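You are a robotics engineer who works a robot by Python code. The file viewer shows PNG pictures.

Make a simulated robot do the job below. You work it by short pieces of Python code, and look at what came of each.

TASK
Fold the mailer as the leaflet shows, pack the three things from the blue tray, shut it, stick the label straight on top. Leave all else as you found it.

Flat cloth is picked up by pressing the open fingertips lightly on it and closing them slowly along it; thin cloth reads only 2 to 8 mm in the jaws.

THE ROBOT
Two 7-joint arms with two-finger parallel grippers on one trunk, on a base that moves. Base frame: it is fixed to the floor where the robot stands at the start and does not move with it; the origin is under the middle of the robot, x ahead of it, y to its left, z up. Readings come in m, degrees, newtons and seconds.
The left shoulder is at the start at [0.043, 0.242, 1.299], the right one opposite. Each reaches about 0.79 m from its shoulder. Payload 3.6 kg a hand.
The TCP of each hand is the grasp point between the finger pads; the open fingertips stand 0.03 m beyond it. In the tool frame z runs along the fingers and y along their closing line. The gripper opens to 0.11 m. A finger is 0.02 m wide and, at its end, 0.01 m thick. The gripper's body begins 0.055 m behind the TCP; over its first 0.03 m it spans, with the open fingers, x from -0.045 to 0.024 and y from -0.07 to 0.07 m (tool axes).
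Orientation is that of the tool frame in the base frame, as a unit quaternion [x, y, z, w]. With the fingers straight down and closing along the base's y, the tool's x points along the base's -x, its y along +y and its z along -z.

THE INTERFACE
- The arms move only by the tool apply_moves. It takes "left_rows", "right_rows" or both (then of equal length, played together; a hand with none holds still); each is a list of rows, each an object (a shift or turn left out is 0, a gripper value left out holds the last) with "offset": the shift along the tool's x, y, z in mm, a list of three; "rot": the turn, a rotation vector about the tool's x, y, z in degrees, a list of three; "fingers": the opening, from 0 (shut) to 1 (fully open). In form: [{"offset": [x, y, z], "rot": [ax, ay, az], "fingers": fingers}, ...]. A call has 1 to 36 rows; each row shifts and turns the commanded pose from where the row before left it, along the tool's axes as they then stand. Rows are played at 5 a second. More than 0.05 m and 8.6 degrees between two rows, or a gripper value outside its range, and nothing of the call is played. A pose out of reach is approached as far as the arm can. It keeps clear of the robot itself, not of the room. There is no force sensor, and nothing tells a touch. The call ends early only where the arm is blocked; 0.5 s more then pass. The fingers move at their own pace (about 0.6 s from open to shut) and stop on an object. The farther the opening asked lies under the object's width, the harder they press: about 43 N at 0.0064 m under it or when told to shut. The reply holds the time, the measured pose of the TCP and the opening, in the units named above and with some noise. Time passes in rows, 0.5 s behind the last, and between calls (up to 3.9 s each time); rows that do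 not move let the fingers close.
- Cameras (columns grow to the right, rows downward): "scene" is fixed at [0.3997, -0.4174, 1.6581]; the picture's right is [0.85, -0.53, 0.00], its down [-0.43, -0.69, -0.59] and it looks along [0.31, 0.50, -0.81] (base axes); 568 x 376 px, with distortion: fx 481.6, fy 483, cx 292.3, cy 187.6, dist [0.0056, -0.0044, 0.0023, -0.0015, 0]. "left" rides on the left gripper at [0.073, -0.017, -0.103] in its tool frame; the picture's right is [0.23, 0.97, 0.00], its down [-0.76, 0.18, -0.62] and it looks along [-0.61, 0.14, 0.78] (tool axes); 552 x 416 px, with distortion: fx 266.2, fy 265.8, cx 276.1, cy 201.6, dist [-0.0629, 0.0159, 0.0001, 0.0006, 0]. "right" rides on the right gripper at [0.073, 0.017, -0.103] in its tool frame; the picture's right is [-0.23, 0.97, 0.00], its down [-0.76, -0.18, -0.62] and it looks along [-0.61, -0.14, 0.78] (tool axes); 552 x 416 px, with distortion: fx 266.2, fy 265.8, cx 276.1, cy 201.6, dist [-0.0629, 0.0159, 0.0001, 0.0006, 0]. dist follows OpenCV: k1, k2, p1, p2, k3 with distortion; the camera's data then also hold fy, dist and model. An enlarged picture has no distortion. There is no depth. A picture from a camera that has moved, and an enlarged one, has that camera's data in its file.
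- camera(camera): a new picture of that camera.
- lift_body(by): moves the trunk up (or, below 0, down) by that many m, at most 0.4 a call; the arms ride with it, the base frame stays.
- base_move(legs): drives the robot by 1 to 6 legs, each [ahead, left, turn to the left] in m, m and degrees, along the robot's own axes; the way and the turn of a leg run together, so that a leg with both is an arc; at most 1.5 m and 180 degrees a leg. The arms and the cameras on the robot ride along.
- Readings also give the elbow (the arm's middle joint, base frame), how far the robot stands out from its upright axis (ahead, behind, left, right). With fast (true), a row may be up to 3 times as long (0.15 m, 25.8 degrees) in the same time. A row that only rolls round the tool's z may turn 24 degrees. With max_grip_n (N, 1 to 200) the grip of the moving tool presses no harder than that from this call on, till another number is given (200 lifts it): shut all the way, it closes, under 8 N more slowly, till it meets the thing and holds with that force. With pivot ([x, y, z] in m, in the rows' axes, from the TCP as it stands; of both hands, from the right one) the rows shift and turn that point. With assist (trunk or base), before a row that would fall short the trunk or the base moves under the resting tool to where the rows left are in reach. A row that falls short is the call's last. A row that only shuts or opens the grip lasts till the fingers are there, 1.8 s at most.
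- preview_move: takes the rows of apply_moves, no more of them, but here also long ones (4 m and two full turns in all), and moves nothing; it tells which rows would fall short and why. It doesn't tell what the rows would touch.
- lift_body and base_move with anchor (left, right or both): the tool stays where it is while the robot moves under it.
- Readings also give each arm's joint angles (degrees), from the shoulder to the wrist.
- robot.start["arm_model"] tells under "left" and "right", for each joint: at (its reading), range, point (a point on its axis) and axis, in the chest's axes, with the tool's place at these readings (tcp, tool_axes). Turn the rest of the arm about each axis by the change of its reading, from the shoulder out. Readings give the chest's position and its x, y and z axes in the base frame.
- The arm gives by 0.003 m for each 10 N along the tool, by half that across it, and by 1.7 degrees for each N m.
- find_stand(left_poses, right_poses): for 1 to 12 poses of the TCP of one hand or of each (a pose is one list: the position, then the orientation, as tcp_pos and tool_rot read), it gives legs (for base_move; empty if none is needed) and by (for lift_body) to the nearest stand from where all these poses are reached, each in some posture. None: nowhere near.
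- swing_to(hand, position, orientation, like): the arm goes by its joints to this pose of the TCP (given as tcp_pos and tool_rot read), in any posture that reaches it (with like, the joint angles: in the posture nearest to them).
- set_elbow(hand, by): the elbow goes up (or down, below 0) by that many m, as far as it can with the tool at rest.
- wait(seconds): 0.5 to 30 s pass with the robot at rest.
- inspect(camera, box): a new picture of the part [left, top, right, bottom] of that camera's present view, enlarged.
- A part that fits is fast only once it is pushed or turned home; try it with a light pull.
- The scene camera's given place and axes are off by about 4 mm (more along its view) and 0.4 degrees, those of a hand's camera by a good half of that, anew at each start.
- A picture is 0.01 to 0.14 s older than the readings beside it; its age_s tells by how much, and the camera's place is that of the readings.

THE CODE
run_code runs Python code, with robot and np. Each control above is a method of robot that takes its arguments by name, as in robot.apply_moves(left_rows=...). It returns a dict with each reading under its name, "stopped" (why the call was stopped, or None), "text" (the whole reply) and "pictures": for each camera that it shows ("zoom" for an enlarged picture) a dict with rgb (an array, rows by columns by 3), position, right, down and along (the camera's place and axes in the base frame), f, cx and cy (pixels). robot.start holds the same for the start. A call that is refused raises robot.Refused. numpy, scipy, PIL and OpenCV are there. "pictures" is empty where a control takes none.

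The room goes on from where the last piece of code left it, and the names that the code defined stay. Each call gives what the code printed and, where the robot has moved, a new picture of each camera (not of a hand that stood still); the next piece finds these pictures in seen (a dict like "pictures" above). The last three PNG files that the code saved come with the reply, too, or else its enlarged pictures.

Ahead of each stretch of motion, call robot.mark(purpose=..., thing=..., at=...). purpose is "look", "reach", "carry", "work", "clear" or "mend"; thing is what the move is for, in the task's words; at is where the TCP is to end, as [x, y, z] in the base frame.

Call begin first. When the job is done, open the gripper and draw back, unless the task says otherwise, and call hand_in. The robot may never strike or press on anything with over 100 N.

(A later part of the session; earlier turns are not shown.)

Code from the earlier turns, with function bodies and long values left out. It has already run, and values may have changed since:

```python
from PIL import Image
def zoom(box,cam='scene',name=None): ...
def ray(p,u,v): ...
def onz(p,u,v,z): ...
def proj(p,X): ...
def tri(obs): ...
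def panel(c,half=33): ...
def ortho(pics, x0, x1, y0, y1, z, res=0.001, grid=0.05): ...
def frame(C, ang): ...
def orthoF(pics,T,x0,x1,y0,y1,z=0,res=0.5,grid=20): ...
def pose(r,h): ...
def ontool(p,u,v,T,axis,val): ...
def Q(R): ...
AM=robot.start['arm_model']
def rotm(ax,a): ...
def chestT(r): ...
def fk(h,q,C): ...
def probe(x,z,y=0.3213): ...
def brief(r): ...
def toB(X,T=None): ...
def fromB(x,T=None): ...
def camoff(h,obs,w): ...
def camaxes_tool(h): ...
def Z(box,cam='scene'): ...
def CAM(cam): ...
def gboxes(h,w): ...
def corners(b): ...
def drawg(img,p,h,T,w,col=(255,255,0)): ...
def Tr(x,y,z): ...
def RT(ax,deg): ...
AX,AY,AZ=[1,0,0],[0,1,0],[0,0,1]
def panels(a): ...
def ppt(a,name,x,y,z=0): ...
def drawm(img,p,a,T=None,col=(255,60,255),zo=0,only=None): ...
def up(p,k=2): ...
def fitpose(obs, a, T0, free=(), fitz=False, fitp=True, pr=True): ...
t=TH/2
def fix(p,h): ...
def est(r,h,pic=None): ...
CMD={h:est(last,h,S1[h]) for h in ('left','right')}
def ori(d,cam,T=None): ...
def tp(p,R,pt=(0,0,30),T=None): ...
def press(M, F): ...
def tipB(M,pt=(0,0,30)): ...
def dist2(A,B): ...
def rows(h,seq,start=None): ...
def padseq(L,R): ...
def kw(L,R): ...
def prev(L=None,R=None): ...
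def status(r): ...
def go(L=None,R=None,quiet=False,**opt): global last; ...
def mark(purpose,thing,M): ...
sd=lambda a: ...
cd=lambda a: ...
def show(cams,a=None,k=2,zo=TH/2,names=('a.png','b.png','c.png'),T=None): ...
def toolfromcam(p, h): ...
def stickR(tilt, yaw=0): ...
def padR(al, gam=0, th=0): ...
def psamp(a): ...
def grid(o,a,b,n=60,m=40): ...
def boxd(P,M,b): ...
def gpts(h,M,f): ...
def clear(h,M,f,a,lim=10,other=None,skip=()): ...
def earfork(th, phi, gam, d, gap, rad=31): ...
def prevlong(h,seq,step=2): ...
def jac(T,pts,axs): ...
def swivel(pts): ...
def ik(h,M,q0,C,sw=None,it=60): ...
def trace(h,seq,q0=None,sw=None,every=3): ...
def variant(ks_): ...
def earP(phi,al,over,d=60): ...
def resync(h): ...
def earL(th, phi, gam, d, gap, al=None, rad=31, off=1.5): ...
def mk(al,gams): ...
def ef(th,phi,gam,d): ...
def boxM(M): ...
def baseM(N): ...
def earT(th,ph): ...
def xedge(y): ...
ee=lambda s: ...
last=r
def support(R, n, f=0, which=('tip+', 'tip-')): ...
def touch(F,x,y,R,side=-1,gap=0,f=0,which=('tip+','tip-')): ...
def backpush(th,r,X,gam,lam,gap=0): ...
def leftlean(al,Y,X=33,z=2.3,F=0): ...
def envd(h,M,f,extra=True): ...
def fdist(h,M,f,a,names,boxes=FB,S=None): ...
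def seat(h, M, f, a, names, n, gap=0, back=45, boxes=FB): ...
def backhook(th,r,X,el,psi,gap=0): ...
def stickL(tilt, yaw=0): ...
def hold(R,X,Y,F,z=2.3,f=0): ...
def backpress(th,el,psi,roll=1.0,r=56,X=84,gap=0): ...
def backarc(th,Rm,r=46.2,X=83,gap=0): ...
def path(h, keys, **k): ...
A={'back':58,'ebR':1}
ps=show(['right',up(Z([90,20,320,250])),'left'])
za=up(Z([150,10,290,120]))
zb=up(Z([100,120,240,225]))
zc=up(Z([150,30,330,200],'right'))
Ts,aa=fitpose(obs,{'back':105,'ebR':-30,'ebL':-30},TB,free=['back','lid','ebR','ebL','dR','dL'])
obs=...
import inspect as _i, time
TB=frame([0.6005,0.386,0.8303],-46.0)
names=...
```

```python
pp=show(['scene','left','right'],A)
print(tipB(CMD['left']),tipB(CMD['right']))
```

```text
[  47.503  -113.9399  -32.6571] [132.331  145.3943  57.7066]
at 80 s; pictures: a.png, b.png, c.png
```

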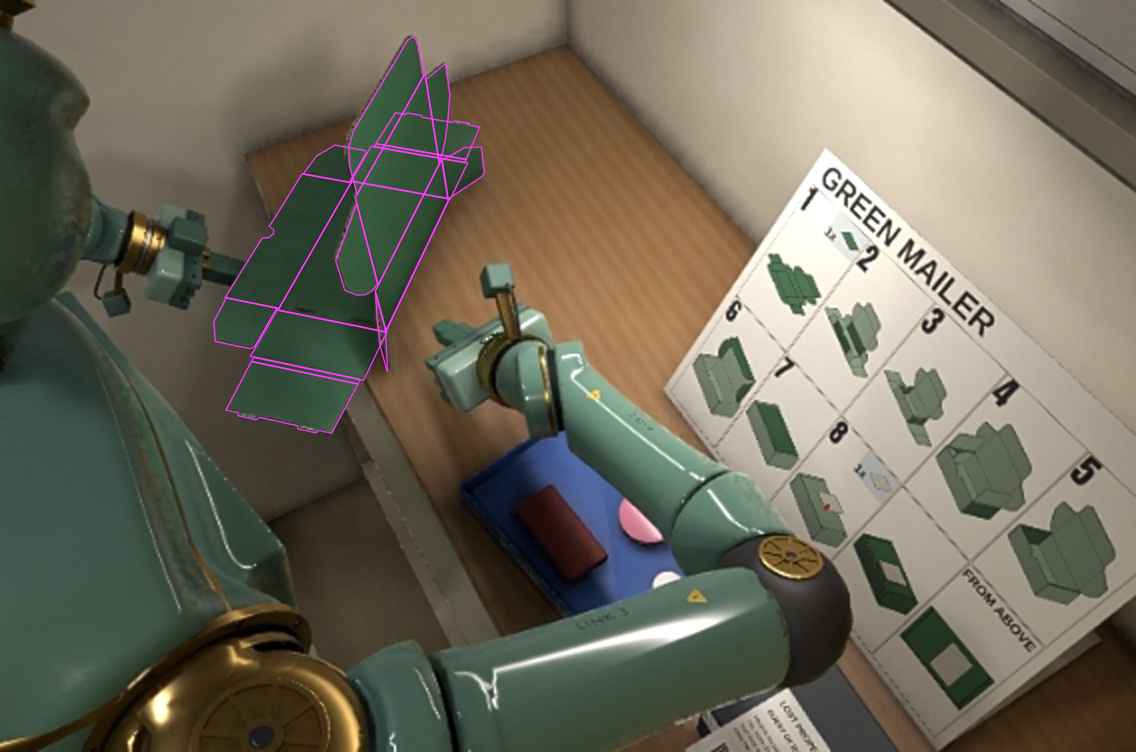

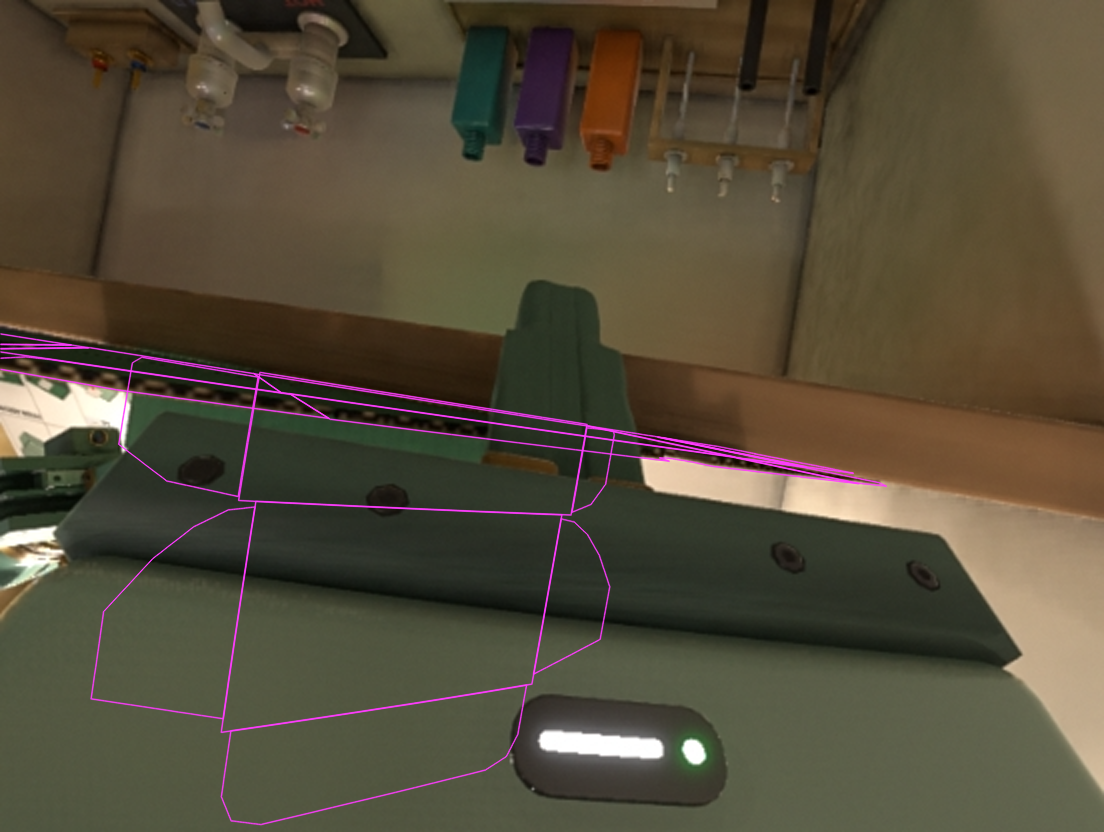

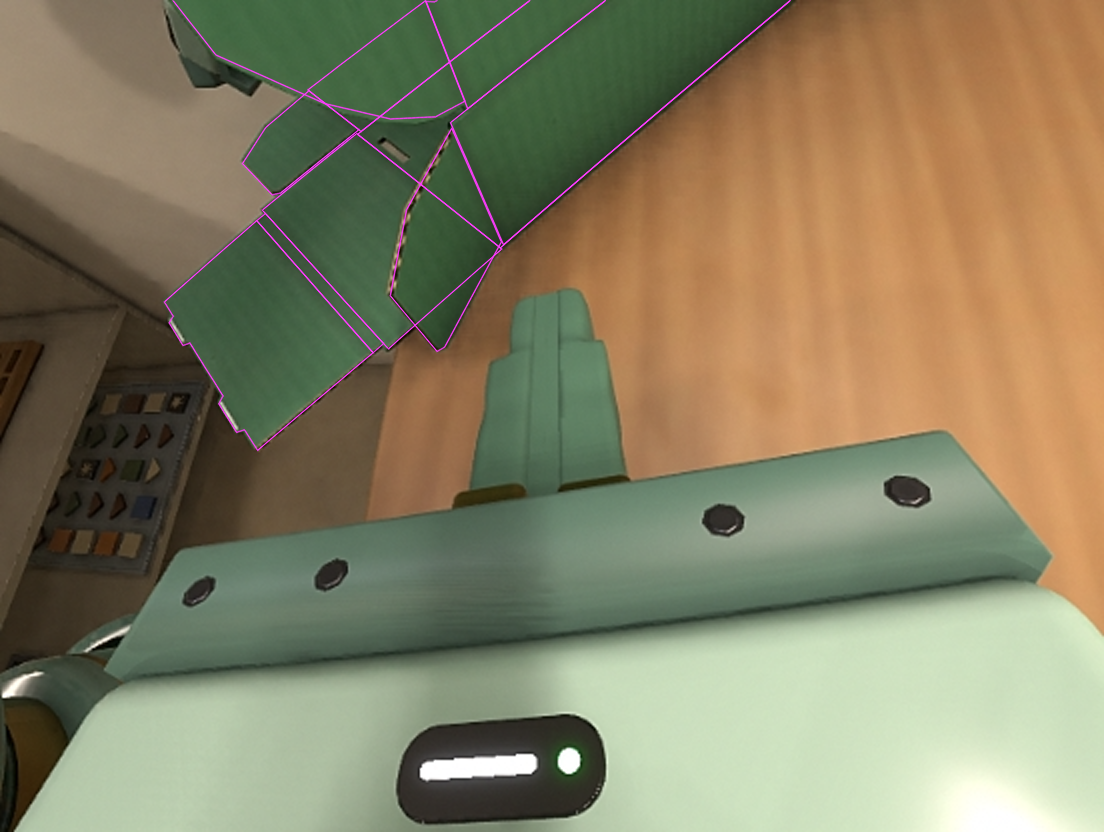

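```python
RL=CMD['left'][:3,:3].copy()
def frontstick(th,r=49,X=47,R=None,gap=0):
    R=RL if R is None else R
    a={**A,'front':th};F=panels(a)['front'][0]
    M=tp((F@np.array([X,-r,0,1]))[:3],R,(-10,0,30))
    return seat('left',M,0,a,['front'],F[:3,2],gap,back=70)
FS={th:frontstick(th) for th in (0,10,20,30,45,60,75,90,105,120,135,142)}
for th,M in FS.items(): print(th,tipB(M).round(1),clear('left',M,0,{**A,'front':th},lim=8))
C=chestT(last);q0=np.array(last['right_joint angles']);rg=np.array(AM['right']['range']);print(rg)
res=[]
for X,Y in ((85,12),(95,20),(120,35),(125,40)):
  for tilt in (20,30,40,50,60):
    for yaw in (-20,0,15,30):
        R=stickR(tilt,yaw);M=hold(R,X,Y,0)
        c=[]
        for th in (90,135):
            d=clear('right',M,0,{**A,'front':th},lim=40,other=('left',FS[th],0),skip=('base','oR','sR','iR'))
            c+=[(v,k) for k,v in d.items() if 'table' not in k]
        q,e,pts=ik('right',M,q0,C)
        mg=np.minimum(q-rg[:,0],rg[:,1]-q).min()
        res.append((min(c),X,Y,tilt,yaw,q.round(),round(e,4),round(mg),pts[3].round(2)))
for r_ in sorted(res,key=lambda r:-r[0][0])[:25]: print(r_)
```

```text
0 [  49.7 -118.6  -28.2] {'tip+|table': -36.1, 'tip+|front': 4.4, 'fin+|table': -19.4, 'fin+|front': 4.3, 'car+|table': 6.7, 'tip-|table': -36.1, 'tip-|front': 3.7, 'fin-|table': -19.4, 'fin-|front': 0.0, 'car-|table': 6.7, 'rail|table': 5.2, 'cam|table': -31.9, 'arm|table': 4.1}
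10 [  49.7 -120.6  -14.1] {'tip+|table': -22.0, 'tip+|front': 4.2, 'fin+|table': -5.3, 'fin+|front': 5.0, 'tip-|table': -22.0, 'tip-|front': 1.4, 'fin-|table': -5.3, 'fin-|front': 0.0, 'cam|table': -17.8}
20 [  49.7 -119.6   -1. ] {'tip+|table': -8.9, 'tip+|front': 4.0, 'fin+|table': 7.7, 'fin+|front': 6.6, 'tip-|table': -8.9, 'tip-|front': 1.2, 'fin-|table': 7.7, 'fin-|front': 0.1, 'cam|table': -4.7}
30 [  49.7 -115.6   11.5] {'tip+|table': 3.6, 'tip+|front': 2.8, 'fin+|front': 7.7, 'tip-|table': 3.6, 'tip-|front': 0.0, 'fin-|front': 1.7, 'cam|table': 7.8}
45 [  49.7 -106.9   25.2] {'tip+|front': 3.2, 'tip-|front': 0.1, 'fin-|front': 3.2}
60 [ 49.7 -96.7  34.2] {'tip+|front': 2.7, 'tip-|front': 0.0, 'fin-|front': 6.0}
75 [ 49.7 -85.3  39.8] {'tip+|front': 2.9, 'tip-|front': 0.0}
90 [ 49.7 -73.5  42.3] {'tip+|front': 3.5, 'tip-|front': 0.1}
105 [ 49.7 -61.6  41.9] {'tip+|front': 4.4, 'tip-|front': 0.1}
120 [ 49.7 -49.   38. ] {'tip+|front': 4.0, 'tip-|front': 0.0}
135 [ 49.7 -39.8  32.8] {'tip+|front': 3.1, 'tip-|front': 0.0}
142 [ 49.7 -36.3  30.3] {'tip+|front': 2.6, 'tip-|front': 0.0}
[[ -66.  170.]
 [ -23.  147.]
 [-147.  147.]
 [   2.  144.]
 [-164.  164.]
 [-164.  164.]
 [-172.  172.]]
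((15.8, 'tip+|ebR'), 125, 40, 60, 0, array([  36.,   -8.,  -84.,   96., -229.,   86.,   34.]), np.float64(0.0), -65, array([ 0.45, -0.14,  0.9 ]))
((15.8, 'cam|dR'), 125, 40, 60, 15, array([  41.,   -1.,  -83.,  101., -210.,   71.,   30.]), np.float64(0.0), -46, array([ 0.49, -0.17,  0.9 ]))
((15.6, 'cam|dR'), 120, 35, 60, 0, array([  36.,  -10.,  -84.,   95., -229.,   86.,   34.]), np.float64(0.0), -65, array([ 0.45, -0.13,  0.9 ]))
((14.3, 'rail|efR'), 125, 40, 60, -20, array([  32.,  -20.,  -84.,   84., -249.,  104.,   38.]), np.float64(0.0), -85, array([ 0.41, -0.09,  0.91]))
((11.7, 'rail|efR'), 120, 35, 60, -20, array([  32.,  -21.,  -84.,   82., -249.,  104.,   39.]), np.float64(0.0), -85, array([ 0.41, -0.08,  0.91]))
((9.7, 'cam|dR'), 120, 35, 60, 15, array([  41.,   -2.,  -83.,  100., -210.,   71.,   30.]), np.float64(0.0), -46, array([ 0.49, -0.16,  0.91]))
((6.6, 'cam|dR'), 120, 35, 60, 30, array([  49.,    3.,  -84.,  100., -187.,   55.,   24.]), np.float64(0.0001), -23, array([ 0.52, -0.19,  0.93]))
((6.1, 'car+|ebR'), 125, 40, 60, 30, array([  49.,    4.,  -84.,  101., -187.,   55.,   23.]), np.float64(0.0), -23, array([ 0.53, -0.19,  0.93]))
((2.0, 'cam|dR'), 95, 20, 40, -20, array([  57.,  -28.,  -89.,   70., -208.,  110.,   44.]), np.float64(0.0), -44, array([ 0.49, -0.03,  0.99]))
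((2.0, 'cam|dR'), 125, 40, 50, -20, array([  46.,  -21.,  -89.,   84., -231.,  116.,   39.]), np.float64(0.0), -67, array([ 0.47, -0.07,  0.94]))
((1.4, 'rail|dR'), 85, 12, 50, 0, array([  52.,  -19.,  -88.,   82., -209.,   90.,   38.]), np.float64(0.0), -45, array([ 0.49, -0.08,  0.96]))
((-0.6, 'cam|dR'), 120, 35, 50, -20, array([  46.,  -22.,  -89.,   82., -231.,  115.,   39.]), np.float64(0.0), -67, array([ 0.47, -0.07,  0.94]))
((-1.1, 'cam|dR'), 95, 20, 50, 0, array([  51.,  -16.,  -88.,   86., -210.,   92.,   37.]), np.float64(0.0), -46, array([ 0.5 , -0.09,  0.95]))
((-1.1, 'cam|dR'), 95, 20, 60, 0, array([  38.,  -14.,  -83.,   87., -226.,   82.,   37.]), np.float64(0.0), -62, array([ 0.45, -0.11,  0.91]))
((-1.5, 'rail|efR'), 85, 12, 60, 0, array([  39.,  -17.,  -83.,   83., -226.,   81.,   38.]), np.float64(0.0), -62, array([ 0.45, -0.1 ,  0.92]))
((-1.6, 'rail|efR'), 95, 20, 50, -20, array([  47.,  -27.,  -87.,   73., -227.,  109.,   42.]), np.float64(0.0), -63, array([ 0.46, -0.04,  0.96]))
((-3.5, 'body|hand'), 85, 12, 30, -20, array([  65.,  -32.,  -88.,   60., -188.,  105.,   45.]), np.float64(0.0), -24, array([ 0.49, -0.01,  1.03]))
((-4.1, 'rail|efR'), 85, 12, 40, -20, array([  57.,  -31.,  -88.,   66., -207.,  107.,   45.]), np.float64(0.0), -43, array([ 0.48, -0.02,  1.  ]))
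((-4.2, 'body|efR'), 95, 20, 60, -20, array([  34.,  -26.,  -83.,   73., -246.,   99.,   43.]), np.float64(0.0), -82, array([ 0.41, -0.06,  0.93]))
((-5.4, 'cam|dR'), 125, 40, 50, 0, array([  50.,  -11.,  -89.,   95., -213.,   98.,   36.]), np.float64(0.0), -49, array([ 0.51, -0.12,  0.94]))
((-6.1, 'rail|efR'), 85, 12, 50, -20, array([  47.,  -29.,  -87.,   68., -226.,  106.,   44.]), np.float64(0.0), -62, array([ 0.45, -0.03,  0.97]))
((-6.5, 'rail|dR'), 95, 20, 30, -20, array([  65.,  -30.,  -88.,   65., -189.,  108.,   46.]), np.float64(0.0), -25, array([ 0.5 , -0.02,  1.02]))
((-6.6, 'rail|dR'), 95, 20, 40, 0, array([  62.,  -19.,  -90.,   81., -192.,   95.,   39.]), np.float64(0.0), -28, array([ 0.53, -0.07,  0.99]))
((-6.9, 'cam|lid'), 85, 12, 20, -20, array([  72.,  -35.,  -87.,   51., -170.,  101.,   43.]), np.float64(0.0), -12, array([0.5 , 0.  , 1.06]))
((-7.7, 'cam|dR'), 85, 12, 50, 15, array([  56.,  -12.,  -88.,   87., -193.,   76.,   33.]), np.float64(0.0), -29, array([ 0.53, -0.1 ,  0.96]))
at 80 s; pictures: none, as the robot has not moved
```

```python
def leanR(tilt,az,camaz):
    # tool leans from vertical by tilt toward box azimuth az (deg from +X); camera toward camaz before the lean
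    R0=np.array([[cd(camaz),sd(camaz),0],[sd(camaz),-cd(camaz),0],[0,0,-1.]]).T
    ax=np.array([-sd(az),cd(az),0]);return TB[:3,:3]@rotm(ax,np.radians(tilt))@R0
def cloud(h,M,f): return gpts(h,M,f)
def mincl(h,M,f,P,skipb=()):
    return min((round(float(boxd(P,M,b)),1),n) for n,b in gboxes(h,f).items() if n not in skipb)
def obst(a_list,skip=('base',),hands=()):
    Ps=[]
    for a in a_list:
        S=psamp(a);Ps+=[v for k,v in S.items() if k not in skip]
    P=np.unique(np.round(np.vstack(Ps),4),axis=0)
    for o in hands:P=np.vstack([P,gpts(*o)])
    return P
OB=obst([{**A,'front':t_} for t_ in (60,90,115,138)],skip=('base','oR','sR','iR','oL','sL','iL','efL','ebL','dL'),hands=[('left',FS[t_],0) for t_ in (90,135)])
print(OB.shape)
t0=time.time();res=[]
for X,Y in ((85,10),(85,20),(60,10),(60,20),(95,25),(30,15)):
  for tilt,az in [(0,0)]+[(t_,z_) for t_ in (15,30,45) for z_ in (-30,-15,0,15)]:
    for ca in (180,210,240,255,270,285,300):
        R=leanR(tilt,az,ca);M=hold(R,X,Y,0)
        c=mincl('right',M,0,OB)
        if c[0]<4: continue
        q,e,pts=ik('right',M,q0,C)
        mg=np.minimum(q-rg[:,0],rg[:,1]-q).min()
        res.append((c,X,Y,tilt,az,ca,q.round(),round(e,4),round(mg),pts[3].round(2)))
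print(time.time()-t0)
for r_ in sorted(res,key=lambda r:-r[0][0])[:40]: print(r_)
```

```text
(10550, 3)
9.54900336265564
((9.5, 'dark'), 85, 20, 45, -15, 300, array([ 107.,  -42., -131.,   72., -140.,   71.,  -35.]), np.float64(0.0), -19, array([0.5 , 0.03, 1.18]))
((9.4, 'dark'), 95, 25, 45, -15, 300, array([ 108.,  -41., -130.,   76., -142.,   73.,  -34.]), np.float64(0.0), -18, array([0.5 , 0.02, 1.18]))
((7.8, 'dark'), 95, 25, 45, -15, 285, array([ 102.,  -37., -126.,   77., -150.,   79.,  -24.]), np.float64(0.0), -14, array([0.52, 0.01, 1.16]))
((7.1, 'dark'), 60, 10, 15, -30, 240, array([  87.,  -53., -132.,   16.,  -98.,   81.,  -44.]), np.float64(0.0053), -30, array([0.42, 0.05, 1.1 ]))
((5.0, 'dark'), 95, 25, 45, 0, 255, array([  87.,  -24., -113.,   83., -171.,   81.,   -2.]), np.float64(0.0), -7, array([ 0.56, -0.04,  1.1 ]))
((4.4, 'dark'), 30, 15, 15, -15, 240, array([  94.,  -51., -138.,   20.,  -80.,   74.,  -43.]), np.float64(0.0397), -28, array([0.43, 0.05, 1.1 ]))
((4.3, 'dark'), 85, 10, 45, 0, 300, array([ 103.,  -33., -126.,   80., -152.,   65.,  -28.]), np.float64(0.0), -10, array([ 0.54, -0.  ,  1.17]))
at 80 s; pictures: none, as the robot has not moved
```

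```python
def iksw(h,M,C=None,sws=range(-60,121,15),q0=None):
    C=chestT(last) if C is None else C;rg=np.array(AM[h]['range'])
    q=np.array(last[h+'_joint angles'],float) if q0 is None else q0
    q,e,pts=ik(h,M,q,C);s0=swivel(pts);out=[]
    for dr in (1,-1):
        qq=q.copy()
        for s in np.arange(0,100,12)*dr:
            qq,e,pts=ik(h,M,qq,C,s0+s,it=25)
            if e>2e-3:break
            for fl in (0,1):
                q2=qq.copy()
                if fl:q2[4]+=180;q2[5]*=-1;q2[6]+=180
                q2=(q2+180)%360-180
                out.append((round(float(np.minimum(q2-rg[:,0],rg[:,1]-q2).min())),fl,round(s0+s),q2.round(),pts[3].round(2)))
    return out
print(swivel(fk('right',q0,C)[1]))
t0=time.time();res=[]
for X,Y in ((85,10),(85,20),(95,25),(95,15)):
  for tilt,az in [(t_,z_) for t_ in (30,45,55,65) for z_ in (-25,-15,0,10,20)]:
    for ca in (180,210,240,270,300):
        R=leanR(tilt,az,ca);M=hold(R,X,Y,0)
        c=mincl('right',M,0,OB)
        if c[0]<3: continue
        o=iksw('right',M)
        b=[max([x for x in o if x[1]==fl],key=lambda x:x[0],default=None) for fl in (0,1)]
        res.append((c,X,Y,tilt,az,ca,b))
print(time.time()-t0)
for r_ in sorted(res,key=lambda r:-r[0][0])[:30]: print(r_)
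```

```text
-92.80810551725585
14.089137077331543
((21.7, 'rail'), 95, 15, 65, 0, 270, [(9, 0, -52, array([ 51., -14., -98.,  86., 135.,  86., -36.]), array([ 0.5 , -0.1 ,  0.94])), (9, 1, -52, array([ 51., -14., -98.,  86., -45., -86., 144.]), array([ 0.5 , -0.1 ,  0.94]))])
((20.2, 'dark'), 95, 15, 65, 0, 300, [(10, 0, -50, array([ 50., -13., -96.,  87., 135.,  86., -68.]), array([ 0.5 , -0.1 ,  0.94])), (10, 1, -50, array([ 50., -13., -96.,  87., -45., -86., 112.]), array([ 0.5 , -0.1 ,  0.94]))])
((18.3, 'rail'), 85, 20, 65, 0, 270, [(9, 0, -52, array([ 52., -14., -97.,  85., 137.,  84., -36.]), array([ 0.5 , -0.1 ,  0.95])), (9, 1, -52, array([ 52., -14., -97.,  85., -43., -84., 144.]), array([ 0.5 , -0.1 ,  0.95]))])
((17.6, 'cam'), 95, 25, 65, -15, 270, [(3, 0, -46, array([ 47., -20., -96.,  79., 123., 102., -53.]), array([ 0.47, -0.07,  0.94])), (3, 1, -46, array([  47.,  -20.,  -96.,   79.,  -57., -102.,  127.]), array([ 0.47, -0.07,  0.94]))])
((14.7, 'fin+'), 85, 10, 65, 0, 300, [(8, 0, -50, array([ 50., -15., -95.,  84., 136.,  84., -67.]), array([ 0.5 , -0.09,  0.94])), (8, 1, -50, array([ 50., -15., -95.,  84., -44., -84., 113.]), array([ 0.5 , -0.09,  0.94]))])
((14.4, 'dark'), 95, 25, 65, 0, 300, [(11, 0, -50, array([ 50., -12., -95.,  88., 135.,  85., -68.]), array([ 0.5 , -0.11,  0.94])), (11, 1, -50, array([ 50., -12., -95.,  88., -45., -85., 112.]), array([ 0.5 , -0.11,  0.94]))])
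((14.2, 'rail'), 95, 25, 55, -15, 300, [(0, 0, -57, array([ 57., -23., -98.,  78., 142., 106., -82.]), array([ 0.5 , -0.05,  0.98])), (0, 1, -57, array([  57.,  -23.,  -98.,   78.,  -38., -106.,   98.]), array([ 0.5 , -0.05,  0.98]))])
((13.6, 'fin+'), 85, 10, 65, 10, 270, [(12, 0, -42, array([ 45., -11., -89.,  87., 141.,  70., -35.]), array([ 0.49, -0.12,  0.92])), (12, 1, -42, array([ 45., -11., -89.,  87., -39., -70., 145.]), array([ 0.49, -0.12,  0.92]))])
((13.5, 'rail'), 95, 25, 65, 0, 270, [(11, 0, -52, array([ 51., -12., -97.,  88., 135.,  86., -36.]), array([ 0.5 , -0.11,  0.94])), (11, 1, -52, array([ 51., -12., -97.,  88., -45., -86., 144.]), array([ 0.5 , -0.11,  0.94]))])
((13.3, 'dark'), 95, 15, 55, 0, 270, [(7, 0, -49, array([ 52., -16., -92.,  86., 146.,  90., -46.]), array([ 0.5 , -0.09,  0.95])), (7, 1, -49, array([ 52., -16., -92.,  86., -34., -90., 134.]), array([ 0.5 , -0.09,  0.95]))])
((13.0, 'body'), 95, 25, 55, 0, 270, [(9, 0, -49, array([ 52., -14., -92.,  87., 146.,  90., -47.]), array([ 0.51, -0.1 ,  0.95])), (9, 1, -49, array([ 52., -14., -92.,  87., -34., -90., 133.]), array([ 0.51, -0.1 ,  0.95]))])
((12.9, 'rail'), 85, 10, 65, 0, 270, [(8, 0, -40, array([ 44., -15., -90.,  83., 132.,  81., -42.]), array([ 0.47, -0.1 ,  0.93])), (8, 1, -40, array([ 44., -15., -90.,  83., -48., -81., 138.]), array([ 0.47, -0.1 ,  0.93]))])
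((12.8, 'rail'), 95, 15, 65, 10, 270, [(13, 0, -53, array([ 53., -10., -97.,  90., 143.,  74., -27.]), array([ 0.52, -0.12,  0.95])), (13, 1, -53, array([ 53., -10., -97.,  90., -37., -74., 153.]), array([ 0.52, -0.12,  0.95]))])
((12.6, 'dark'), 85, 10, 55, 0, 300, [(6, 0, -45, array([ 50., -17., -89.,  83., 145.,  88., -79.]), array([ 0.49, -0.08,  0.95])), (6, 1, -45, array([ 50., -17., -89.,  83., -35., -88., 101.]), array([ 0.49, -0.08,  0.95]))])
((11.9, 'dark'), 95, 15, 55, 0, 300, [(8, 0, -44, array([ 49., -15., -89.,  86., 144.,  90., -80.]), array([ 0.49, -0.09,  0.94])), (8, 1, -44, array([ 49., -15., -89.,  86., -36., -90., 100.]), array([ 0.49, -0.09,  0.94]))])
((10.5, 'cam'), 95, 25, 55, -15, 270, [(2, 0, -50, array([ 53., -21., -94.,  80., 137., 106., -57.]), array([ 0.49, -0.06,  0.96])), (2, 1, -50, array([  53.,  -21.,  -94.,   80.,  -43., -106.,  123.]), array([ 0.49, -0.06,  0.96]))])
((10.5, 'body'), 95, 15, 55, 10, 270, [(10, 0, -42, array([ 47., -13., -86.,  89., 151.,  79., -46.]), array([ 0.49, -0.11,  0.93])), (10, 1, -66, array([  64.,  -13., -100.,   89.,  -19.,  -80.,  152.]), array([ 0.54, -0.09,  0.99]))])
((10.5, 'rail'), 95, 15, 65, -15, 270, [(2, 0, -33, array([ 39., -21., -89.,  77., 117.,  97., -57.]), array([ 0.44, -0.07,  0.92])), (2, 1, -33, array([ 39., -21., -89.,  77., -63., -97., 123.]), array([ 0.44, -0.07,  0.92]))])
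((10.4, 'dark'), 85, 20, 65, 0, 300, [(10, 0, -50, array([ 51., -13., -95.,  85., 136.,  84., -68.]), array([ 0.5 , -0.1 ,  0.94])), (10, 1, -50, array([ 51., -13., -95.,  85., -44., -84., 112.]), array([ 0.5 , -0.1 ,  0.94]))])
((10.2, 'rail'), 85, 20, 55, -15, 300, [(-1, 0, -46, array([ 50., -24., -91.,  75., 136., 102., -88.]), array([ 0.47, -0.05,  0.96])), (-1, 1, -46, array([  50.,  -24.,  -91.,   75.,  -44., -102.,   92.]), array([ 0.47, -0.05,  0.96]))])
((9.5, 'dark'), 85, 20, 45, -15, 300, [(-3, 0, -60, array([ 63., -26., -95.,  72., 158., 103., -84.]), array([ 0.51, -0.04,  1.01])), (-3, 1, -60, array([  63.,  -26.,  -95.,   72.,  -22., -103.,   96.]), array([ 0.51, -0.04,  1.01]))])
((9.5, 'rail'), 85, 20, 65, -15, 270, [(1, 0, -45, array([ 47., -22., -95.,  76., 124., 100., -52.]), array([ 0.47, -0.07,  0.95])), (1, 1, -45, array([  47.,  -22.,  -95.,   76.,  -56., -100.,  128.]), array([ 0.47, -0.07,  0.95]))])
((9.5, 'rail'), 95, 25, 65, 0, 240, [(10, 0, -55, array([ 54., -13., -99.,  87., 137.,  87.,  -5.]), array([ 0.51, -0.1 ,  0.95])), (10, 1, -31, array([ 37., -13., -84.,  87., -51., -79., 161.]), array([ 0.45, -0.11,  0.91]))])
((9.4, 'dark'), 95, 25, 45, -15, 300, [(-1, 0, -60, array([ 62., -24., -95.,  76., 157., 106., -85.]), array([ 0.51, -0.04,  1.  ])), (-1, 1, -60, array([  62.,  -24.,  -95.,   76.,  -23., -106.,   95.]), array([ 0.51, -0.04,  1.  ]))])
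((9.3, 'rail'), 95, 15, 65, 0, 240, [(9, 0, -43, array([ 45., -14., -92.,  86., 132.,  84., -12.]), array([ 0.48, -0.1 ,  0.93])), (8, 1, -31, array([ 37., -15., -85.,  86., -52., -79., 162.]), array([ 0.45, -0.11,  0.91]))])
((9.0, 'dark'), 85, 10, 55, 0, 270, [(5, 0, -61, array([ 61., -18., -99.,  83., 154.,  89., -37.]), array([ 0.52, -0.07,  0.98])), (5, 1, -61, array([ 61., -18., -99.,  83., -26., -89., 143.]), array([ 0.52, -0.07,  0.98]))])
((8.1, 'rail'), 95, 25, 65, 0, 210, [(11, 0, -45, array([ 47., -12., -92.,  88., 133.,  84.,  19.]), array([ 0.49, -0.11,  0.93])), (11, 1, -45, array([  47.,  -12.,  -92.,   88.,  -47.,  -84., -161.]), array([ 0.49, -0.11,  0.93]))])
((7.9, 'rail'), 95, 25, 65, -15, 300, [(2, 0, -43, array([ 45., -21., -94.,  77., 122., 101., -84.]), array([ 0.46, -0.07,  0.94])), (2, 1, -43, array([  45.,  -21.,  -94.,   77.,  -58., -101.,   96.]), array([ 0.46, -0.07,  0.94]))])
((7.5, 'body'), 95, 15, 45, -15, 300, [(-3, 0, -60, array([ 62., -26., -95.,  74., 157., 106., -84.]), array([ 0.5 , -0.04,  1.  ])), (-3, 1, -60, array([  62.,  -26.,  -95.,   74.,  -23., -106.,   96.]), array([ 0.5 , -0.04,  1.  ]))])
((7.5, 'fin+'), 95, 15, 55, -15, 300, [(-1, 0, -45, array([ 49., -24., -92.,  76., 134., 104., -89.]), array([ 0.47, -0.05,  0.96])), (-1, 1, -45, array([  49.,  -24.,  -92.,   76.,  -46., -104.,   91.]), array([ 0.47, -0.05,  0.96]))])
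at 80 s; pictures: none, as the robot has not moved
```

```python
S_=psamp(A);OB2=np.vstack([S_['oR'],S_['sR'],S_['iR']])
res=[]
for X,Y in ((88,12),(88,20),(95,28),(95,20)):
  for tilt,az in [(t_,z_) for t_ in (45,52,58,64) for z_ in (-10,0,10,20)]:
    for ca in (60,75,90,105,120,135):
        R=leanR(tilt,az,ca);M=hold(R,X,Y,0)
        c=mincl('right',M,0,OB);c2=mincl('right',M,0,OB2,('tip+','tip-'))
        if min(c[0],c2[0])<6: continue
        o=iksw('right',M,sws=None)
        o=[x for x in o if x[3][5]<0]
        b=max(o,key=lambda x:x[0],default=None)
        res.append((c,c2,X,Y,tilt,az,ca,b))
for r_ in sorted(res,key=lambda r:-min(r[0][0],r[1][0]))[:20]: print(r_)
status(last)
```

```text
((17.4, 'tip+'), (17.1, 'fin+'), 95, 28, 45, -10, 105, (3, 1, -48, array([  54.,  -20.,  -87.,   81.,  -30., -103.,  -76.]), array([ 0.5 , -0.07,  0.97])))
((16.4, 'wrist'), (16.9, 'fin+'), 95, 20, 45, -10, 90, (2, 1, -46, array([  53.,  -21.,  -87.,   80.,  -32., -104.,  -62.]), array([ 0.49, -0.06,  0.96])))
((14.3, 'wrist'), (17.0, 'fin+'), 88, 20, 45, -10, 90, (1, 1, -46, array([  53.,  -22.,  -86.,   79.,  -31., -102.,  -61.]), array([ 0.49, -0.06,  0.97])))
((16.5, 'rail'), (14.2, 'rail'), 95, 28, 52, 0, 120, (9, 1, -50, array([ 54., -14., -90.,  88., -30., -91., -79.]), array([ 0.51, -0.1 ,  0.96])))
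((14.2, 'cam'), (17.4, 'fin+'), 95, 20, 45, 0, 120, (5, 1, -36, array([ 47., -18., -80.,  84., -31., -95., -94.]), array([ 0.48, -0.08,  0.94])))
((18.5, 'cam'), (14.1, 'rail'), 95, 20, 52, 0, 120, (8, 1, -49, array([ 53., -15., -90.,  86., -30., -92., -80.]), array([ 0.51, -0.09,  0.96])))
((18.0, 'body'), (14.0, 'fin+'), 95, 20, 52, 0, 90, (7, 1, -35, array([ 43., -16., -82.,  86., -38., -90., -59.]), array([ 0.47, -0.09,  0.93])))
((15.3, 'cam'), (13.9, 'rail'), 88, 20, 52, 0, 120, (7, 1, -49, array([ 54., -16., -89.,  85., -29., -90., -79.]), array([ 0.51, -0.09,  0.96])))
((13.5, 'dark'), (13.8, 'fin+'), 88, 20, 52, 0, 90, (7, 1, -47, array([ 52., -16., -89.,  84., -31., -90., -50.]), array([ 0.5 , -0.09,  0.95])))
((14.1, 'dark'), (13.4, 'rail'), 95, 20, 52, -10, 105, (3, 1, -47, array([  51.,  -20.,  -90.,   81.,  -39., -101.,  -72.]), array([ 0.49, -0.07,  0.96])))
((17.4, 'tip+'), (13.3, 'rail'), 95, 28, 52, -10, 105, (4, 1, -35, array([ 44., -19., -83.,  83., -45., -99., -79.]), array([ 0.47, -0.08,  0.93])))
((16.0, 'dark'), (12.9, 'rail'), 88, 12, 52, 0, 105, (6, 1, -36, array([ 45., -17., -83.,  84., -36., -89., -72.]), array([ 0.47, -0.09,  0.93])))
((15.6, 'rail'), (12.9, 'rail'), 95, 28, 52, -10, 90, (5, 1, -44, array([  50.,  -18.,  -89.,   84.,  -40., -101.,  -59.]), array([ 0.49, -0.08,  0.95])))
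((12.9, 'dark'), (12.9, 'rail'), 95, 20, 52, -10, 90, (3, 1, -32, array([ 41., -20., -82.,  82., -47., -98., -66.]), array([ 0.45, -0.08,  0.93])))
((12.7, 'wrist'), (12.7, 'rail'), 88, 20, 52, 0, 105, (8, 1, -49, array([ 54., -15., -89.,  85., -29., -90., -64.]), array([ 0.51, -0.09,  0.96])))
((18.6, 'wrist'), (12.7, 'rail'), 95, 20, 52, 0, 105, (8, 1, -37, array([ 45., -15., -83.,  87., -36., -90., -73.]), array([ 0.48, -0.1 ,  0.93])))
((12.5, 'wrist'), (17.0, 'fin+'), 88, 12, 45, 0, 105, (4, 1, -49, array([ 55., -19., -87.,  82., -22., -94., -69.]), array([ 0.51, -0.07,  0.97])))
((12.3, 'body'), (12.8, 'rail'), 88, 12, 52, 10, 90, (8, 1, -41, array([ 48., -15., -84.,  86., -25., -81., -50.]), array([ 0.49, -0.1 ,  0.94])))
((12.0, 'wrist'), (16.8, 'fin+'), 88, 12, 45, 0, 90, (3, 1, -47, array([ 54., -20., -87.,  81., -23., -94., -55.]), array([ 0.5 , -0.07,  0.97])))
((11.7, 'dark'), (13.8, 'fin+'), 88, 12, 52, 0, 90, (5, 1, -34, array([ 43., -18., -82.,  83., -37., -89., -58.]), array([ 0.47, -0.08,  0.93])))
left tip [  47.8 -113.2  -32.8] aim [  47.5 -113.9  -32.7] drot [-0.1  0.3 -0.3] w 0.0 elbow [0.0493, 0.4155, 0.9886] q [-35.9, 40.6, 27.2, 117.7, 98.8, -49.2, -39.0]
right tip [133.5 145.1  57.5] aim [132.3 145.4  57.7] drot [ 0.4  0.1 -0.3] w 0.0002 elbow [0.6299, -0.2803, 1.0807] q [84.1, 23.4, -104.6, 103.0, -104.8, 13.9, -12.2]
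t 79.6 stopped None chest [0.2633, -0.0056, 1.1705] out [0.484, 0.311, 0.539, 0.403]
at 80 s; pictures: none, as the robot has not moved
```

```python
RH=leanR(52,0,100);MH=hold(RH,92,20,0)
o=[x for x in iksw('right',MH) if x[3][5]<0]
for x in o:print(x)
Mpre=tp([195,30,70],RH)
qa=np.array(last['right_joint angles'])
M1=tp([175,165,80],CMD['right'][:3,:3]);q1,e,pts=ik('right',M1,qa,C);print(q1.round(),e)
q2,e,pts=ik('right',Mpre,np.array([60,-10,-95,95,-35,-90,-60.]),C,-65);print(q2.round(),e,pts[3])
OB0=obst([A],skip=())
for s in np.linspace(0,1,13):
    q=q1+(q2-q1)*s;T,pts,_=fk('right',q,C)
    print(round(s,2),q.round(),tipB(T).round(),mincl('right',T,0,OB0),envd('right',T,0),pts[3].round(2))
```

```text
(-5, 1, 15, array([ 11., -28., -55.,  86., -54., -72., -98.]), array([ 0.32, -0.07,  0.9 ]))
(-10, 1, 27, array([   4.,  -33.,  -50.,   86.,  -56.,  -66., -104.]), array([ 0.29, -0.06,  0.92]))
(-15, 1, 39, array([  -3.,  -38.,  -45.,   86.,  -57.,  -60., -110.]), array([ 0.26, -0.04,  0.94]))
(-21, 1, 51, array([ -10.,  -44.,  -41.,   86.,  -58.,  -53., -116.]), array([ 0.24, -0.02,  0.96]))
(-27, 1, 63, array([ -18.,  -50.,  -37.,   86.,  -58.,  -46., -123.]), array([ 0.22, -0.01,  0.99]))
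(-34, 1, 75, array([ -25.,  -57.,  -34.,   86.,  -56.,  -38., -131.]), array([0.21, 0.01, 1.02]))
(-40, 1, 87, array([ -34.,  -63.,  -32.,   86.,  -53.,  -31., -141.]), array([0.21, 0.03, 1.06]))
(-47, 1, 99, array([ -45.,  -70.,  -33.,   86.,  -45.,  -25., -155.]), array([0.21, 0.04, 1.09]))
(-53, 1, 111, array([ -61.,  -76.,  -40.,   86.,  -31.,  -19., -176.]), array([0.23, 0.05, 1.13]))
(-5, 1, 15, array([ 11., -28., -55.,  86., -54., -72., -98.]), array([ 0.32, -0.07,  0.9 ]))
(-1, 1, 3, array([ 19., -24., -61.,  86., -51., -78., -92.]), array([ 0.36, -0.08,  0.9 ]))
(3, 1, -9, array([ 26., -20., -67.,  86., -47., -83., -85.]), array([ 0.4 , -0.09,  0.9 ]))
(5, 1, -21, array([ 34., -18., -74.,  86., -43., -86., -78.]), array([ 0.43, -0.09,  0.91]))
(7, 1, -33, array([ 42., -16., -80.,  86., -38., -89., -71.]), array([ 0.47, -0.1 ,  0.92]))
(8, 1, -45, array([ 50., -15., -87.,  86., -32., -91., -62.]), array([ 0.5 , -0.09,  0.95]))
(8, 1, -57, array([ 59., -15., -94.,  87., -26., -91., -54.]), array([ 0.53, -0.09,  0.97]))
(7, 1, -69, array([  67.,  -16., -101.,   87.,  -19.,  -90.,  -45.]), array([ 0.55, -0.08,  1.01]))
(5, 1, -81, array([  75.,  -18., -108.,   87.,  -12.,  -88.,  -35.]), array([ 0.56, -0.07,  1.04]))
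[  86.   32. -104.  114. -111.   16.   -7.] 1.7794181583688074e-05
[  67.  -12. -101.  115.   50. -124.   29.] 6.125229415066379e-07 [ 0.5557 -0.0985  1.0012]
0.0 [  86.   32. -104.  114. -111.   16.   -7.] [175. 165.  80.] (81.2, 'tip-') {'leaflet': 149, 'tray': 61, 'lwall': 479, 'items': 64} [ 0.62 -0.32  1.09]
0.08 [  84.   28. -104.  114.  -98.    4.   -4.] [177. 117. 115.] (55.8, 'tip-') {'leaflet': 168, 'tray': 79, 'lwall': 449, 'items': 73} [ 0.63 -0.31  1.09]
0.17 [  83.   25. -104.  114.  -84.   -8.   -1.] [174.  84. 151.] (28.4, 'tip+') {'leaflet': 188, 'tray': 72, 'lwall': 425, 'items': 67} [ 0.63 -0.29  1.08]
0.25 [  81.   21. -103.  114.  -71.  -19.    2.] [164.  65. 181.] (9.1, 'tip+') {'leaflet': 206, 'tray': 67, 'lwall': 406, 'items': 60} [ 0.63 -0.27  1.07]
0.33 [  79.   17. -103.  114.  -57.  -31.    5.] [150.  56. 202.] (21.2, 'tip+') {'leaflet': 215, 'tray': 58, 'lwall': 390, 'items': 68} [ 0.62 -0.25  1.06]
0.42 [  78.   14. -103.  114.  -44.  -43.    8.] [134.  54. 209.] (21.6, 'fin+') {'leaflet': 232, 'tray': 77, 'lwall': 376, 'items': 90} [ 0.62 -0.23  1.05]
0.5 [  76.   10. -103.  114.  -31.  -54.   11.] [121.  55. 204.] (13.7, 'fin+') {'leaflet': 236, 'tray': 94, 'lwall': 367, 'items': 102} [ 0.61 -0.21  1.04]
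0.58 [  75.    6. -103.  114.  -17.  -66.   14.] [113.  56. 187.] (-1.4, 'tip+') {'leaflet': 242, 'tray': 101, 'lwall': 361, 'items': 109} [ 0.61 -0.19  1.03]
0.67 [  73.    3. -102.  115.   -4.  -78.   17.] [113.  55. 162.] (-6.1, 'fin+') {'leaflet': 249, 'tray': 105, 'lwall': 359, 'items': 125} [ 0.6  -0.17  1.02]
0.75 [  71.   -1. -102.  115.   10.  -89.   20.] [123.  52. 134.] (-6.0, 'fin-') {'leaflet': 263, 'tray': 113, 'lwall': 362, 'items': 127} [ 0.59 -0.15  1.02]
0.83 [  70.   -5. -102.  115.   23. -101.   23.] [141.  46. 107.] (4.3, 'tip-') {'leaflet': 285, 'tray': 110, 'lwall': 370, 'items': 131} [ 0.58 -0.13  1.01]
0.92 [  68.   -8. -102.  115.   36. -113.   26.] [166.  39.  85.] (25.1, 'tip-') {'leaflet': 310, 'tray': 114, 'lwall': 381, 'items': 141} [ 0.57 -0.12  1.01]
1.0 [  67.  -12. -101.  115.   50. -124.   29.] [195.  30.  70.] (57.1, 'tip-') {'leaflet': 337, 'tray': 131, 'lwall': 395, 'items': 160} [ 0.56 -0.1   1.  ]
at 80 s; pictures: none, as the robot has not moved
```

```python
def Bm(x,y,hd):
    T=np.eye(4);T[:3,:3]=rotm(AZ,np.radians(hd));T[:2,3]=x,y;return T
b0=last['robot x, y, heading'];print(b0)
def chestAt(x,y,hd,dz=0):
    T=Bm(x,y,hd)@np.linalg.inv(Bm(*last['robot x, y, heading']))@chestT(last);T[2,3]+=dz;return T
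def iks(h,M,C,sw,seeds):
    rg=np.array(AM[h]['range']);best=None
    for s in seeds:
        q,e,pts=ik(h,M,np.array(s,float),C,None,it=40)
        s0=swivel(pts)
        n=int(abs((sw-s0+180)%360-180)/15)+1
        for k in range(1,n+1): q,e,pts=ik(h,M,q,C,s0+((sw-s0+180)%360-180)*k/n,it=25)
        if e<2e-3: 
            q=(q+180)%360-180;return q,pts
    return None,None
def flip(q):
    q=q.copy();q[4]+=180;q[5]*=-1;q[6]+=180;return (q+180)%360-180
tests={'hold':MH,'ebR0':tp([140,100,22],RH),'side0':tp([215,-30,-20],RH),'side90':tp([110,0,50],RH),'efR':tp([145,-78,15],leanR(20,0,100))}
for st in [(0.202,-0.015,11),(0.10,-0.015,11),(0.10,0.05,11),(0.05,0.05,11),(0.05,0.08,0),(0.12,0.05,25),(0.0,0.08,11)]:
    Cc=chestAt(*st);print('stand',st)
    for n,M in tests.items():
        s=''
        for sw in (-60,-90):
            q,pts=iks('right',M,Cc,sw,[[60,-10,-95,90,-30,-90,-55]])
            s+=f'  sw{sw} '+('X' if q is None else str((q if q[5]<0 else flip(q)).round().astype(int)))
        print('  ',n,s)
    for th in (0,135):
        q,e,pts=ik('left',FS[th],np.array(last['left_joint angles']),Cc);print('   L',th,q.round(),round(e,4),pts[3].round(2))
```

```text
[0.2024, -0.015, 11.2]
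stand (0.202, -0.015, 11)
   hold   sw-60 [ 61 -15 -96  86  30 -91   2]  sw-90 [  81  -20 -113   86   43  -86   22]
   ebR0   sw-60 [ 60   1 -95 109  32 -99   5]  sw-90 [  83   -5 -113  109   42  -95   28]
   side0   sw-60 [  55  -19 -113   98   34 -114   28]  sw-90 [  76  -30 -126   98   52 -110   50]
   side90   sw-60 [  63  -19  -96   92   37 -103    8]  sw-90 [  84  -24 -110   92   51  -95   27]
   efR   sw-60 [  66  -39  -92   62   73 -105    0]  sw-90 [  85  -41 -106   62   90  -89    3]
   L 0 [-37.  41.  29. 118. 100. -50. -39.] 0.0 [0.05 0.42 0.99]
   L 135 [-30.  49.  23. 131.  81. -51.  -7.] 0.0 [0.09 0.45 1.  ]
stand (0.1, -0.015, 11)
   hold   sw-60 [ 63 -12 -87  76  28 -73 -14]  sw-90 [  81  -14 -108   76   39  -68    5]
   ebR0   sw-60 [ 61   5 -85  98  31 -80 -14]  sw-90 [  83    3 -107   98   37  -74    9]
   side0   sw-60 [  57   -9 -102   96   27  -96   10]  sw-90 [  78  -17 -119   96   41  -94   33]
   side90   sw-60 [ 65 -13 -87  84  34 -85  -8]  sw-90 [  85  -15 -106   84   45  -78   10]
   efR   sw-60 [ 71 -35 -84  52  71 -96 -17]  sw-90 [  86  -36 -103   52   90  -82  -15]
   L 0 [-14.  50.  10. 109.  90. -47. -25.] 0.0 [0.04 0.46 0.97]
   L 135 [  2.  52.  -2. 118.  76. -55.   3.] 0.0 [0.09 0.48 0.97]
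stand (0.1, 0.05, 11)
   hold   sw-60 [ 61   1 -87  92  29 -79 -13]  sw-90 [  82   -2 -108   92   37  -74   10]
   ebR0   sw-60 [ 58  17 -82 110  30 -81 -16]  sw-90 [  82   15 -108  110   33  -76    9]
   side0   sw-60 [  57    2 -104  111   26 -101   13]  sw-90 [  79   -7 -121  111   39 -101   38]
   side90   sw-60 [ 64  -1 -87 101  35 -92  -6]  sw-90 [  86   -4 -107  101   44  -84   16]
   efR   sw-60 [  69  -20  -85   78   75 -107   -5]  sw-90 [  88  -21 -102   78   87  -87   -2]
   L 0 [-14.  44.   5. 119.  73. -48. -10.] 0.0 [0.03 0.5  0.95]
   L 135 [  4.  43.  -7. 126.  64. -64.  15.] 0.0 [0.1  0.51 0.94]
stand (0.05, 0.05, 11)
   hold   sw-60 [ 63   1 -83  85  30 -70 -22]  sw-90 [  82    0 -106   85   36  -64    0]
   ebR0   sw-60 [ 59  17 -78 103  32 -73 -25]  sw-90 [  82   17 -104  103   33  -66    0]
   side0   sw-60 [ 57   6 -98 108  24 -91   3]  sw-90 [  79   -1 -118  108   34  -90   28]
   side90   sw-60 [ 65   0 -83  94  35 -83 -15]  sw-90 [  86   -1 -104   94   42  -75    6]
   efR   sw-60 [  71  -19  -82   71   74 -102  -15]  sw-90 [  88  -19 -101   71   88  -83  -12]
   L 0 [ -1.  44.  -3. 112.  72. -51.  -7.] 0.0 [0.03 0.51 0.94]
   L 135 [ 16.  40. -13. 117.  64. -66.  14.] 0.0 [0.1  0.5  0.93]
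stand (0.05, 0.08, 0)
   hold   sw-60 [ 63  -7 -85  79  31 -63 -30]  sw-90 [  82   -9 -107   79   36  -56   -8]
   ebR0   sw-60 [ 61   9 -81  96  35 -65 -35]  sw-90 [  83    8 -105   96   34  -57  -10]
   side0   sw-60 [ 57   2 -99 105  23 -83  -6]  sw-90 [  79   -6 -118  105   30  -81   20]
   side90   sw-60 [ 65  -6 -86  90  35 -75 -23]  sw-90 [  85   -8 -105   90   41  -67   -2]
   efR   sw-60 [ 70 -26 -85  67  74 -98 -23]  sw-90 [  87  -27 -102   67   89  -80  -20]
   L 0 [-22.  39.  15. 121.  68. -48.  -5.] 0.0 [0.03 0.52 0.95]
   L 135 [ -4.  42.   3. 127.  59. -64.  20.] 0.0 [0.11 0.53 0.94]
stand (0.12, 0.05, 25)
   hold   sw-60 [ 58  15 -84 108  29 -94   1]  sw-90 [  82   12 -109  108   38  -90   25]
   ebR0   sw-60 [ 51  31 -79 125  28 -94  -4]  sw-90 [  80   29 -110  125   33  -92   24]
   side0   sw-60 [  56    9 -106  120   31 -120   32]  sw-90 [  79   -1 -124  120   49 -121   59]
   side90   sw-60 [  61   11  -86  115   37 -108    9]  sw-90 [  85    9 -108  115   48 -102   32]
   efR   sw-60 [  68   -6  -83   94   79 -119   13]  sw-90 [  89   -7 -102   95   87  -95   17]
   L 0 [  8.  40. -15. 113.  73. -57. -10.] 0.0 [0.03 0.49 0.92]
   L 135 [ 22.  32. -24. 118.  66. -72.  11.] 0.0 [0.1  0.48 0.91]
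stand (0.0, 0.08, 11)
   hold   sw-60 [ 63   6 -78  82  32 -63 -31]  sw-90 [  82    6 -103   83   36  -56   -8]
   ebR0   sw-60 [ 58  21 -72  98  36 -65 -37]  sw-90 [  82   22 -101   98   34  -56  -11]
   side0   sw-60 [ 56  14 -91 108  22 -82  -7]  sw-90 [  79    9 -114  108   29  -81   19]
   side90   sw-60 [ 64   6 -78  93  36 -76 -24]  sw-90 [  85    6 -102   93   41  -67   -2]
   efR   sw-60 [  71  -12  -79   72   75 -100  -22]  sw-90 [  89  -12 -100   72   88  -81  -19]
   L 0 [ 11.  38. -11. 107.  66. -56.  -2.] 0.0001 [0.03 0.52 0.92]
   L 135 [ 26.  32. -19. 109.  60. -70.  15.] 0.0 [0.1  0.5  0.92]
at 80 s; pictures: none, as the robot has not moved
```

```python
for q in ([59,-15,-94,87,-26,-91,-54],[61,-15,-96,86,30,-91,2],[59,-15,-94,87,154,91,126]):
    T,pts,axs=fk('right',np.array(q,float),C);print(q,dist2(T,MH),pts[4:].round(3).tolist())
print(AM['right']['at'],np.round(AM['right']['axis'],2),np.round(AM['right']['point'],3))
```

```text
[59, -15, -94, 87, -26, -91, -54] (np.float64(172.7367334595349), np.float64(84.05850917799535)) [[0.511, 0.007, 0.965], [0.434, 0.186, 0.981], [0.477, 0.217, 0.994]]
[61, -15, -96, 86, 30, -91, 2] (np.float64(6.273436365973559), np.float64(0.9879097643012061)) [[0.517, 0.007, 0.968], [0.438, 0.186, 0.975], [0.47, 0.216, 0.942]]
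[59, -15, -94, 87, 154, 91, 126] (np.float64(5.4657620296736456), np.float64(0.8042085658818101)) [[0.511, 0.007, 0.965], [0.434, 0.186, 0.981], [0.466, 0.217, 0.947]]
[90.5, 8.74, -96.14, 118.45, -128.4, 103.52, -102.26] [[ 0.   -1.   -0.  ]
 [ 0.01  0.   -1.  ]
 [ 0.99 -0.15  0.01]
 [ 0.01  0.11  0.99]
 [-0.34  0.94 -0.1 ]
 [-0.81  0.18 -0.55]
 [ 0.07  0.   -1.  ]] [[ 0.02  -0.174  0.   ]
 [ 0.02  -0.242  0.   ]
 [ 0.112 -0.256  0.001]
 [ 0.332 -0.261 -0.   ]
 [ 0.329 -0.164 -0.01 ]
 [ 0.263  0.019 -0.029]
 [ 0.266  0.019 -0.084]]
at 80 s; pictures: none, as the robot has not moved
```

```python
def jline(h,qa,qb,C,P,n=9,f=0):
    for s in np.linspace(0,1,n):
        q=qa+(qb-qa)*s;T,pts,_=fk(h,q,C)
        print(round(s,2),q.round(),tipB(T).round(),'z',T[2,3].round(3),mincl(h,T,f,P),envd(h,T,f),pts[3].round(2))
qa=np.array(last['right_joint angles'])
for p in ([200,190,80],[230,160,70],[200,220,70]):
    Mt=tp(p,RH);qb,pts=iks('right',Mt,C,-85,[[60,-10,-95,90,30,-90,0]]);print(p,qb.round());jline('right',qa,qb,C,OB0,7)
```

```text
[200, 190, 80] [  83.   17. -105.  133.   45. -103.   23.]
0.0 [  84.   23. -105.  103. -105.   14.  -12.] [134. 145.  58.] z 0.902 (54.2, 'tip-') {'leaflet': 127, 'tray': 53, 'lwall': 436, 'items': 64} [ 0.63 -0.28  1.08]
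0.17 [  84.   22. -105.  108.  -80.   -6.   -6.] [142.  98. 130.] z 0.965 (29.3, 'tip-') {'leaflet': 169, 'tray': 65, 'lwall': 412, 'items': 63} [ 0.63 -0.27  1.08]
0.33 [  84.   21. -105.  113.  -55.  -25.   -1.] [134.  92. 183.] z 1.012 (24.2, 'tip-') {'leaflet': 197, 'tray': 71, 'lwall': 405, 'items': 65} [ 0.63 -0.27  1.08]
0.5 [  84.   20. -105.  118.  -30.  -44.    5.] [121. 112. 197.] z 1.026 (44.6, 'tip+') {'leaflet': 202, 'tray': 87, 'lwall': 408, 'items': 99} [ 0.63 -0.26  1.08]
0.67 [  84.   19. -105.  123.   -5.  -64.   11.] [121. 140. 172.] z 1.006 (65.5, 'tip-') {'leaflet': 196, 'tray': 108, 'lwall': 424, 'items': 113} [ 0.63 -0.26  1.08]
0.83 [  83.   18. -105.  128.   20.  -83.   17.] [147. 166. 125.] z 0.967 (92.7, 'tip-') {'leaflet': 211, 'tray': 85, 'lwall': 458, 'items': 94} [ 0.63 -0.25  1.08]
1.0 [  83.   17. -105.  133.   45. -103.   23.] [200. 190.  80.] z 0.929 (104.3, 'tip-') {'leaflet': 213, 'tray': 67, 'lwall': 509, 'items': 75} [ 0.63 -0.25  1.08]
[230, 160, 70] [  83.   11. -111.  136.   47. -113.   34.]
0.0 [  84.   23. -105.  103. -105.   14.  -12.] [134. 145.  58.] z 0.902 (54.2, 'tip-') {'leaflet': 127, 'tray': 53, 'lwall': 436, 'items': 64} [ 0.63 -0.28  1.08]
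0.17 [  84.   21. -106.  108.  -79.   -7.   -4.] [148.  86. 130.] z 0.965 (18.6, 'tip-') {'leaflet': 175, 'tray': 60, 'lwall': 408, 'items': 60} [ 0.63 -0.27  1.08]
0.33 [  84.   19. -107.  114.  -54.  -29.    3.] [144.  74. 182.] z 1.011 (9.5, 'tip+') {'leaflet': 205, 'tray': 62, 'lwall': 399, 'items': 63} [ 0.63 -0.26  1.08]
0.5 [  83.   17. -108.  119.  -29.  -50.   11.] [135.  88. 190.] z 1.019 (21.2, 'tip+') {'leaflet': 216, 'tray': 93, 'lwall': 401, 'items': 104} [ 0.63 -0.24  1.08]
0.67 [  83.   15. -109.  125.   -3.  -71.   19.] [141. 111. 159.] z 0.993 (37.6, 'tip-') {'leaflet': 217, 'tray': 104, 'lwall': 418, 'items': 106} [ 0.63 -0.23  1.07]
0.83 [  83.   13. -110.  130.   22.  -92.   27.] [174. 135. 110.] z 0.952 (64.9, 'tip-') {'leaflet': 239, 'tray': 76, 'lwall': 455, 'items': 97} [ 0.63 -0.22  1.07]
1.0 [  83.   11. -111.  136.   47. -113.   34.] [230. 160.  70.] z 0.919 (93.2, 'tip-') {'leaflet': 250, 'tray': 72, 'lwall': 510, 'items': 99} [ 0.63 -0.21  1.07]
[200, 220, 70] [  82.   24. -105.  134.   40.  -96.   16.]
0.0 [  84.   23. -105.  103. -105.   14.  -12.] [134. 145.  58.] z 0.902 (54.2, 'tip-') {'leaflet': 127, 'tray': 53, 'lwall': 436, 'items': 64} [ 0.63 -0.28  1.08]
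0.17 [  84.   23. -105.  108.  -81.   -4.   -7.] [143. 106. 123.] z 0.959 (38.0, 'tip-') {'leaflet': 164, 'tray': 65, 'lwall': 418, 'items': 60} [ 0.63 -0.28  1.08]
0.33 [  83.   24. -105.  113.  -57.  -23.   -3.] [136. 106. 172.] z 1.003 (34.3, 'tip-') {'leaflet': 191, 'tray': 67, 'lwall': 416, 'items': 62} [ 0.63 -0.28  1.08]
0.5 [  83.   24. -105.  118.  -33.  -41.    2.] [124. 131. 187.] z 1.016 (58.6, 'tip-') {'leaflet': 190, 'tray': 77, 'lwall': 422, 'items': 84} [ 0.63 -0.28  1.08]
0.67 [  82.   24. -105.  123.   -9.  -59.    7.] [123. 164. 164.] z 0.997 (88.9, 'tip-') {'leaflet': 181, 'tray': 95, 'lwall': 442, 'items': 102} [ 0.63 -0.28  1.07]
0.83 [  82.   24. -105.  129.   16.  -77.   11.] [148. 195. 118.] z 0.959 (115.3, 'tip+') {'leaflet': 191, 'tray': 73, 'lwall': 478, 'items': 78} [ 0.63 -0.28  1.07]
1.0 [  82.   24. -105.  134.   40.  -96.   16.] [200. 220.  70.] z 0.919 (128.6, 'tip-') {'leaflet': 186, 'tray': 52, 'lwall': 530, 'items': 57} [ 0.62 -0.28  1.07]
at 80 s; pictures: none, as the robot has not moved
```

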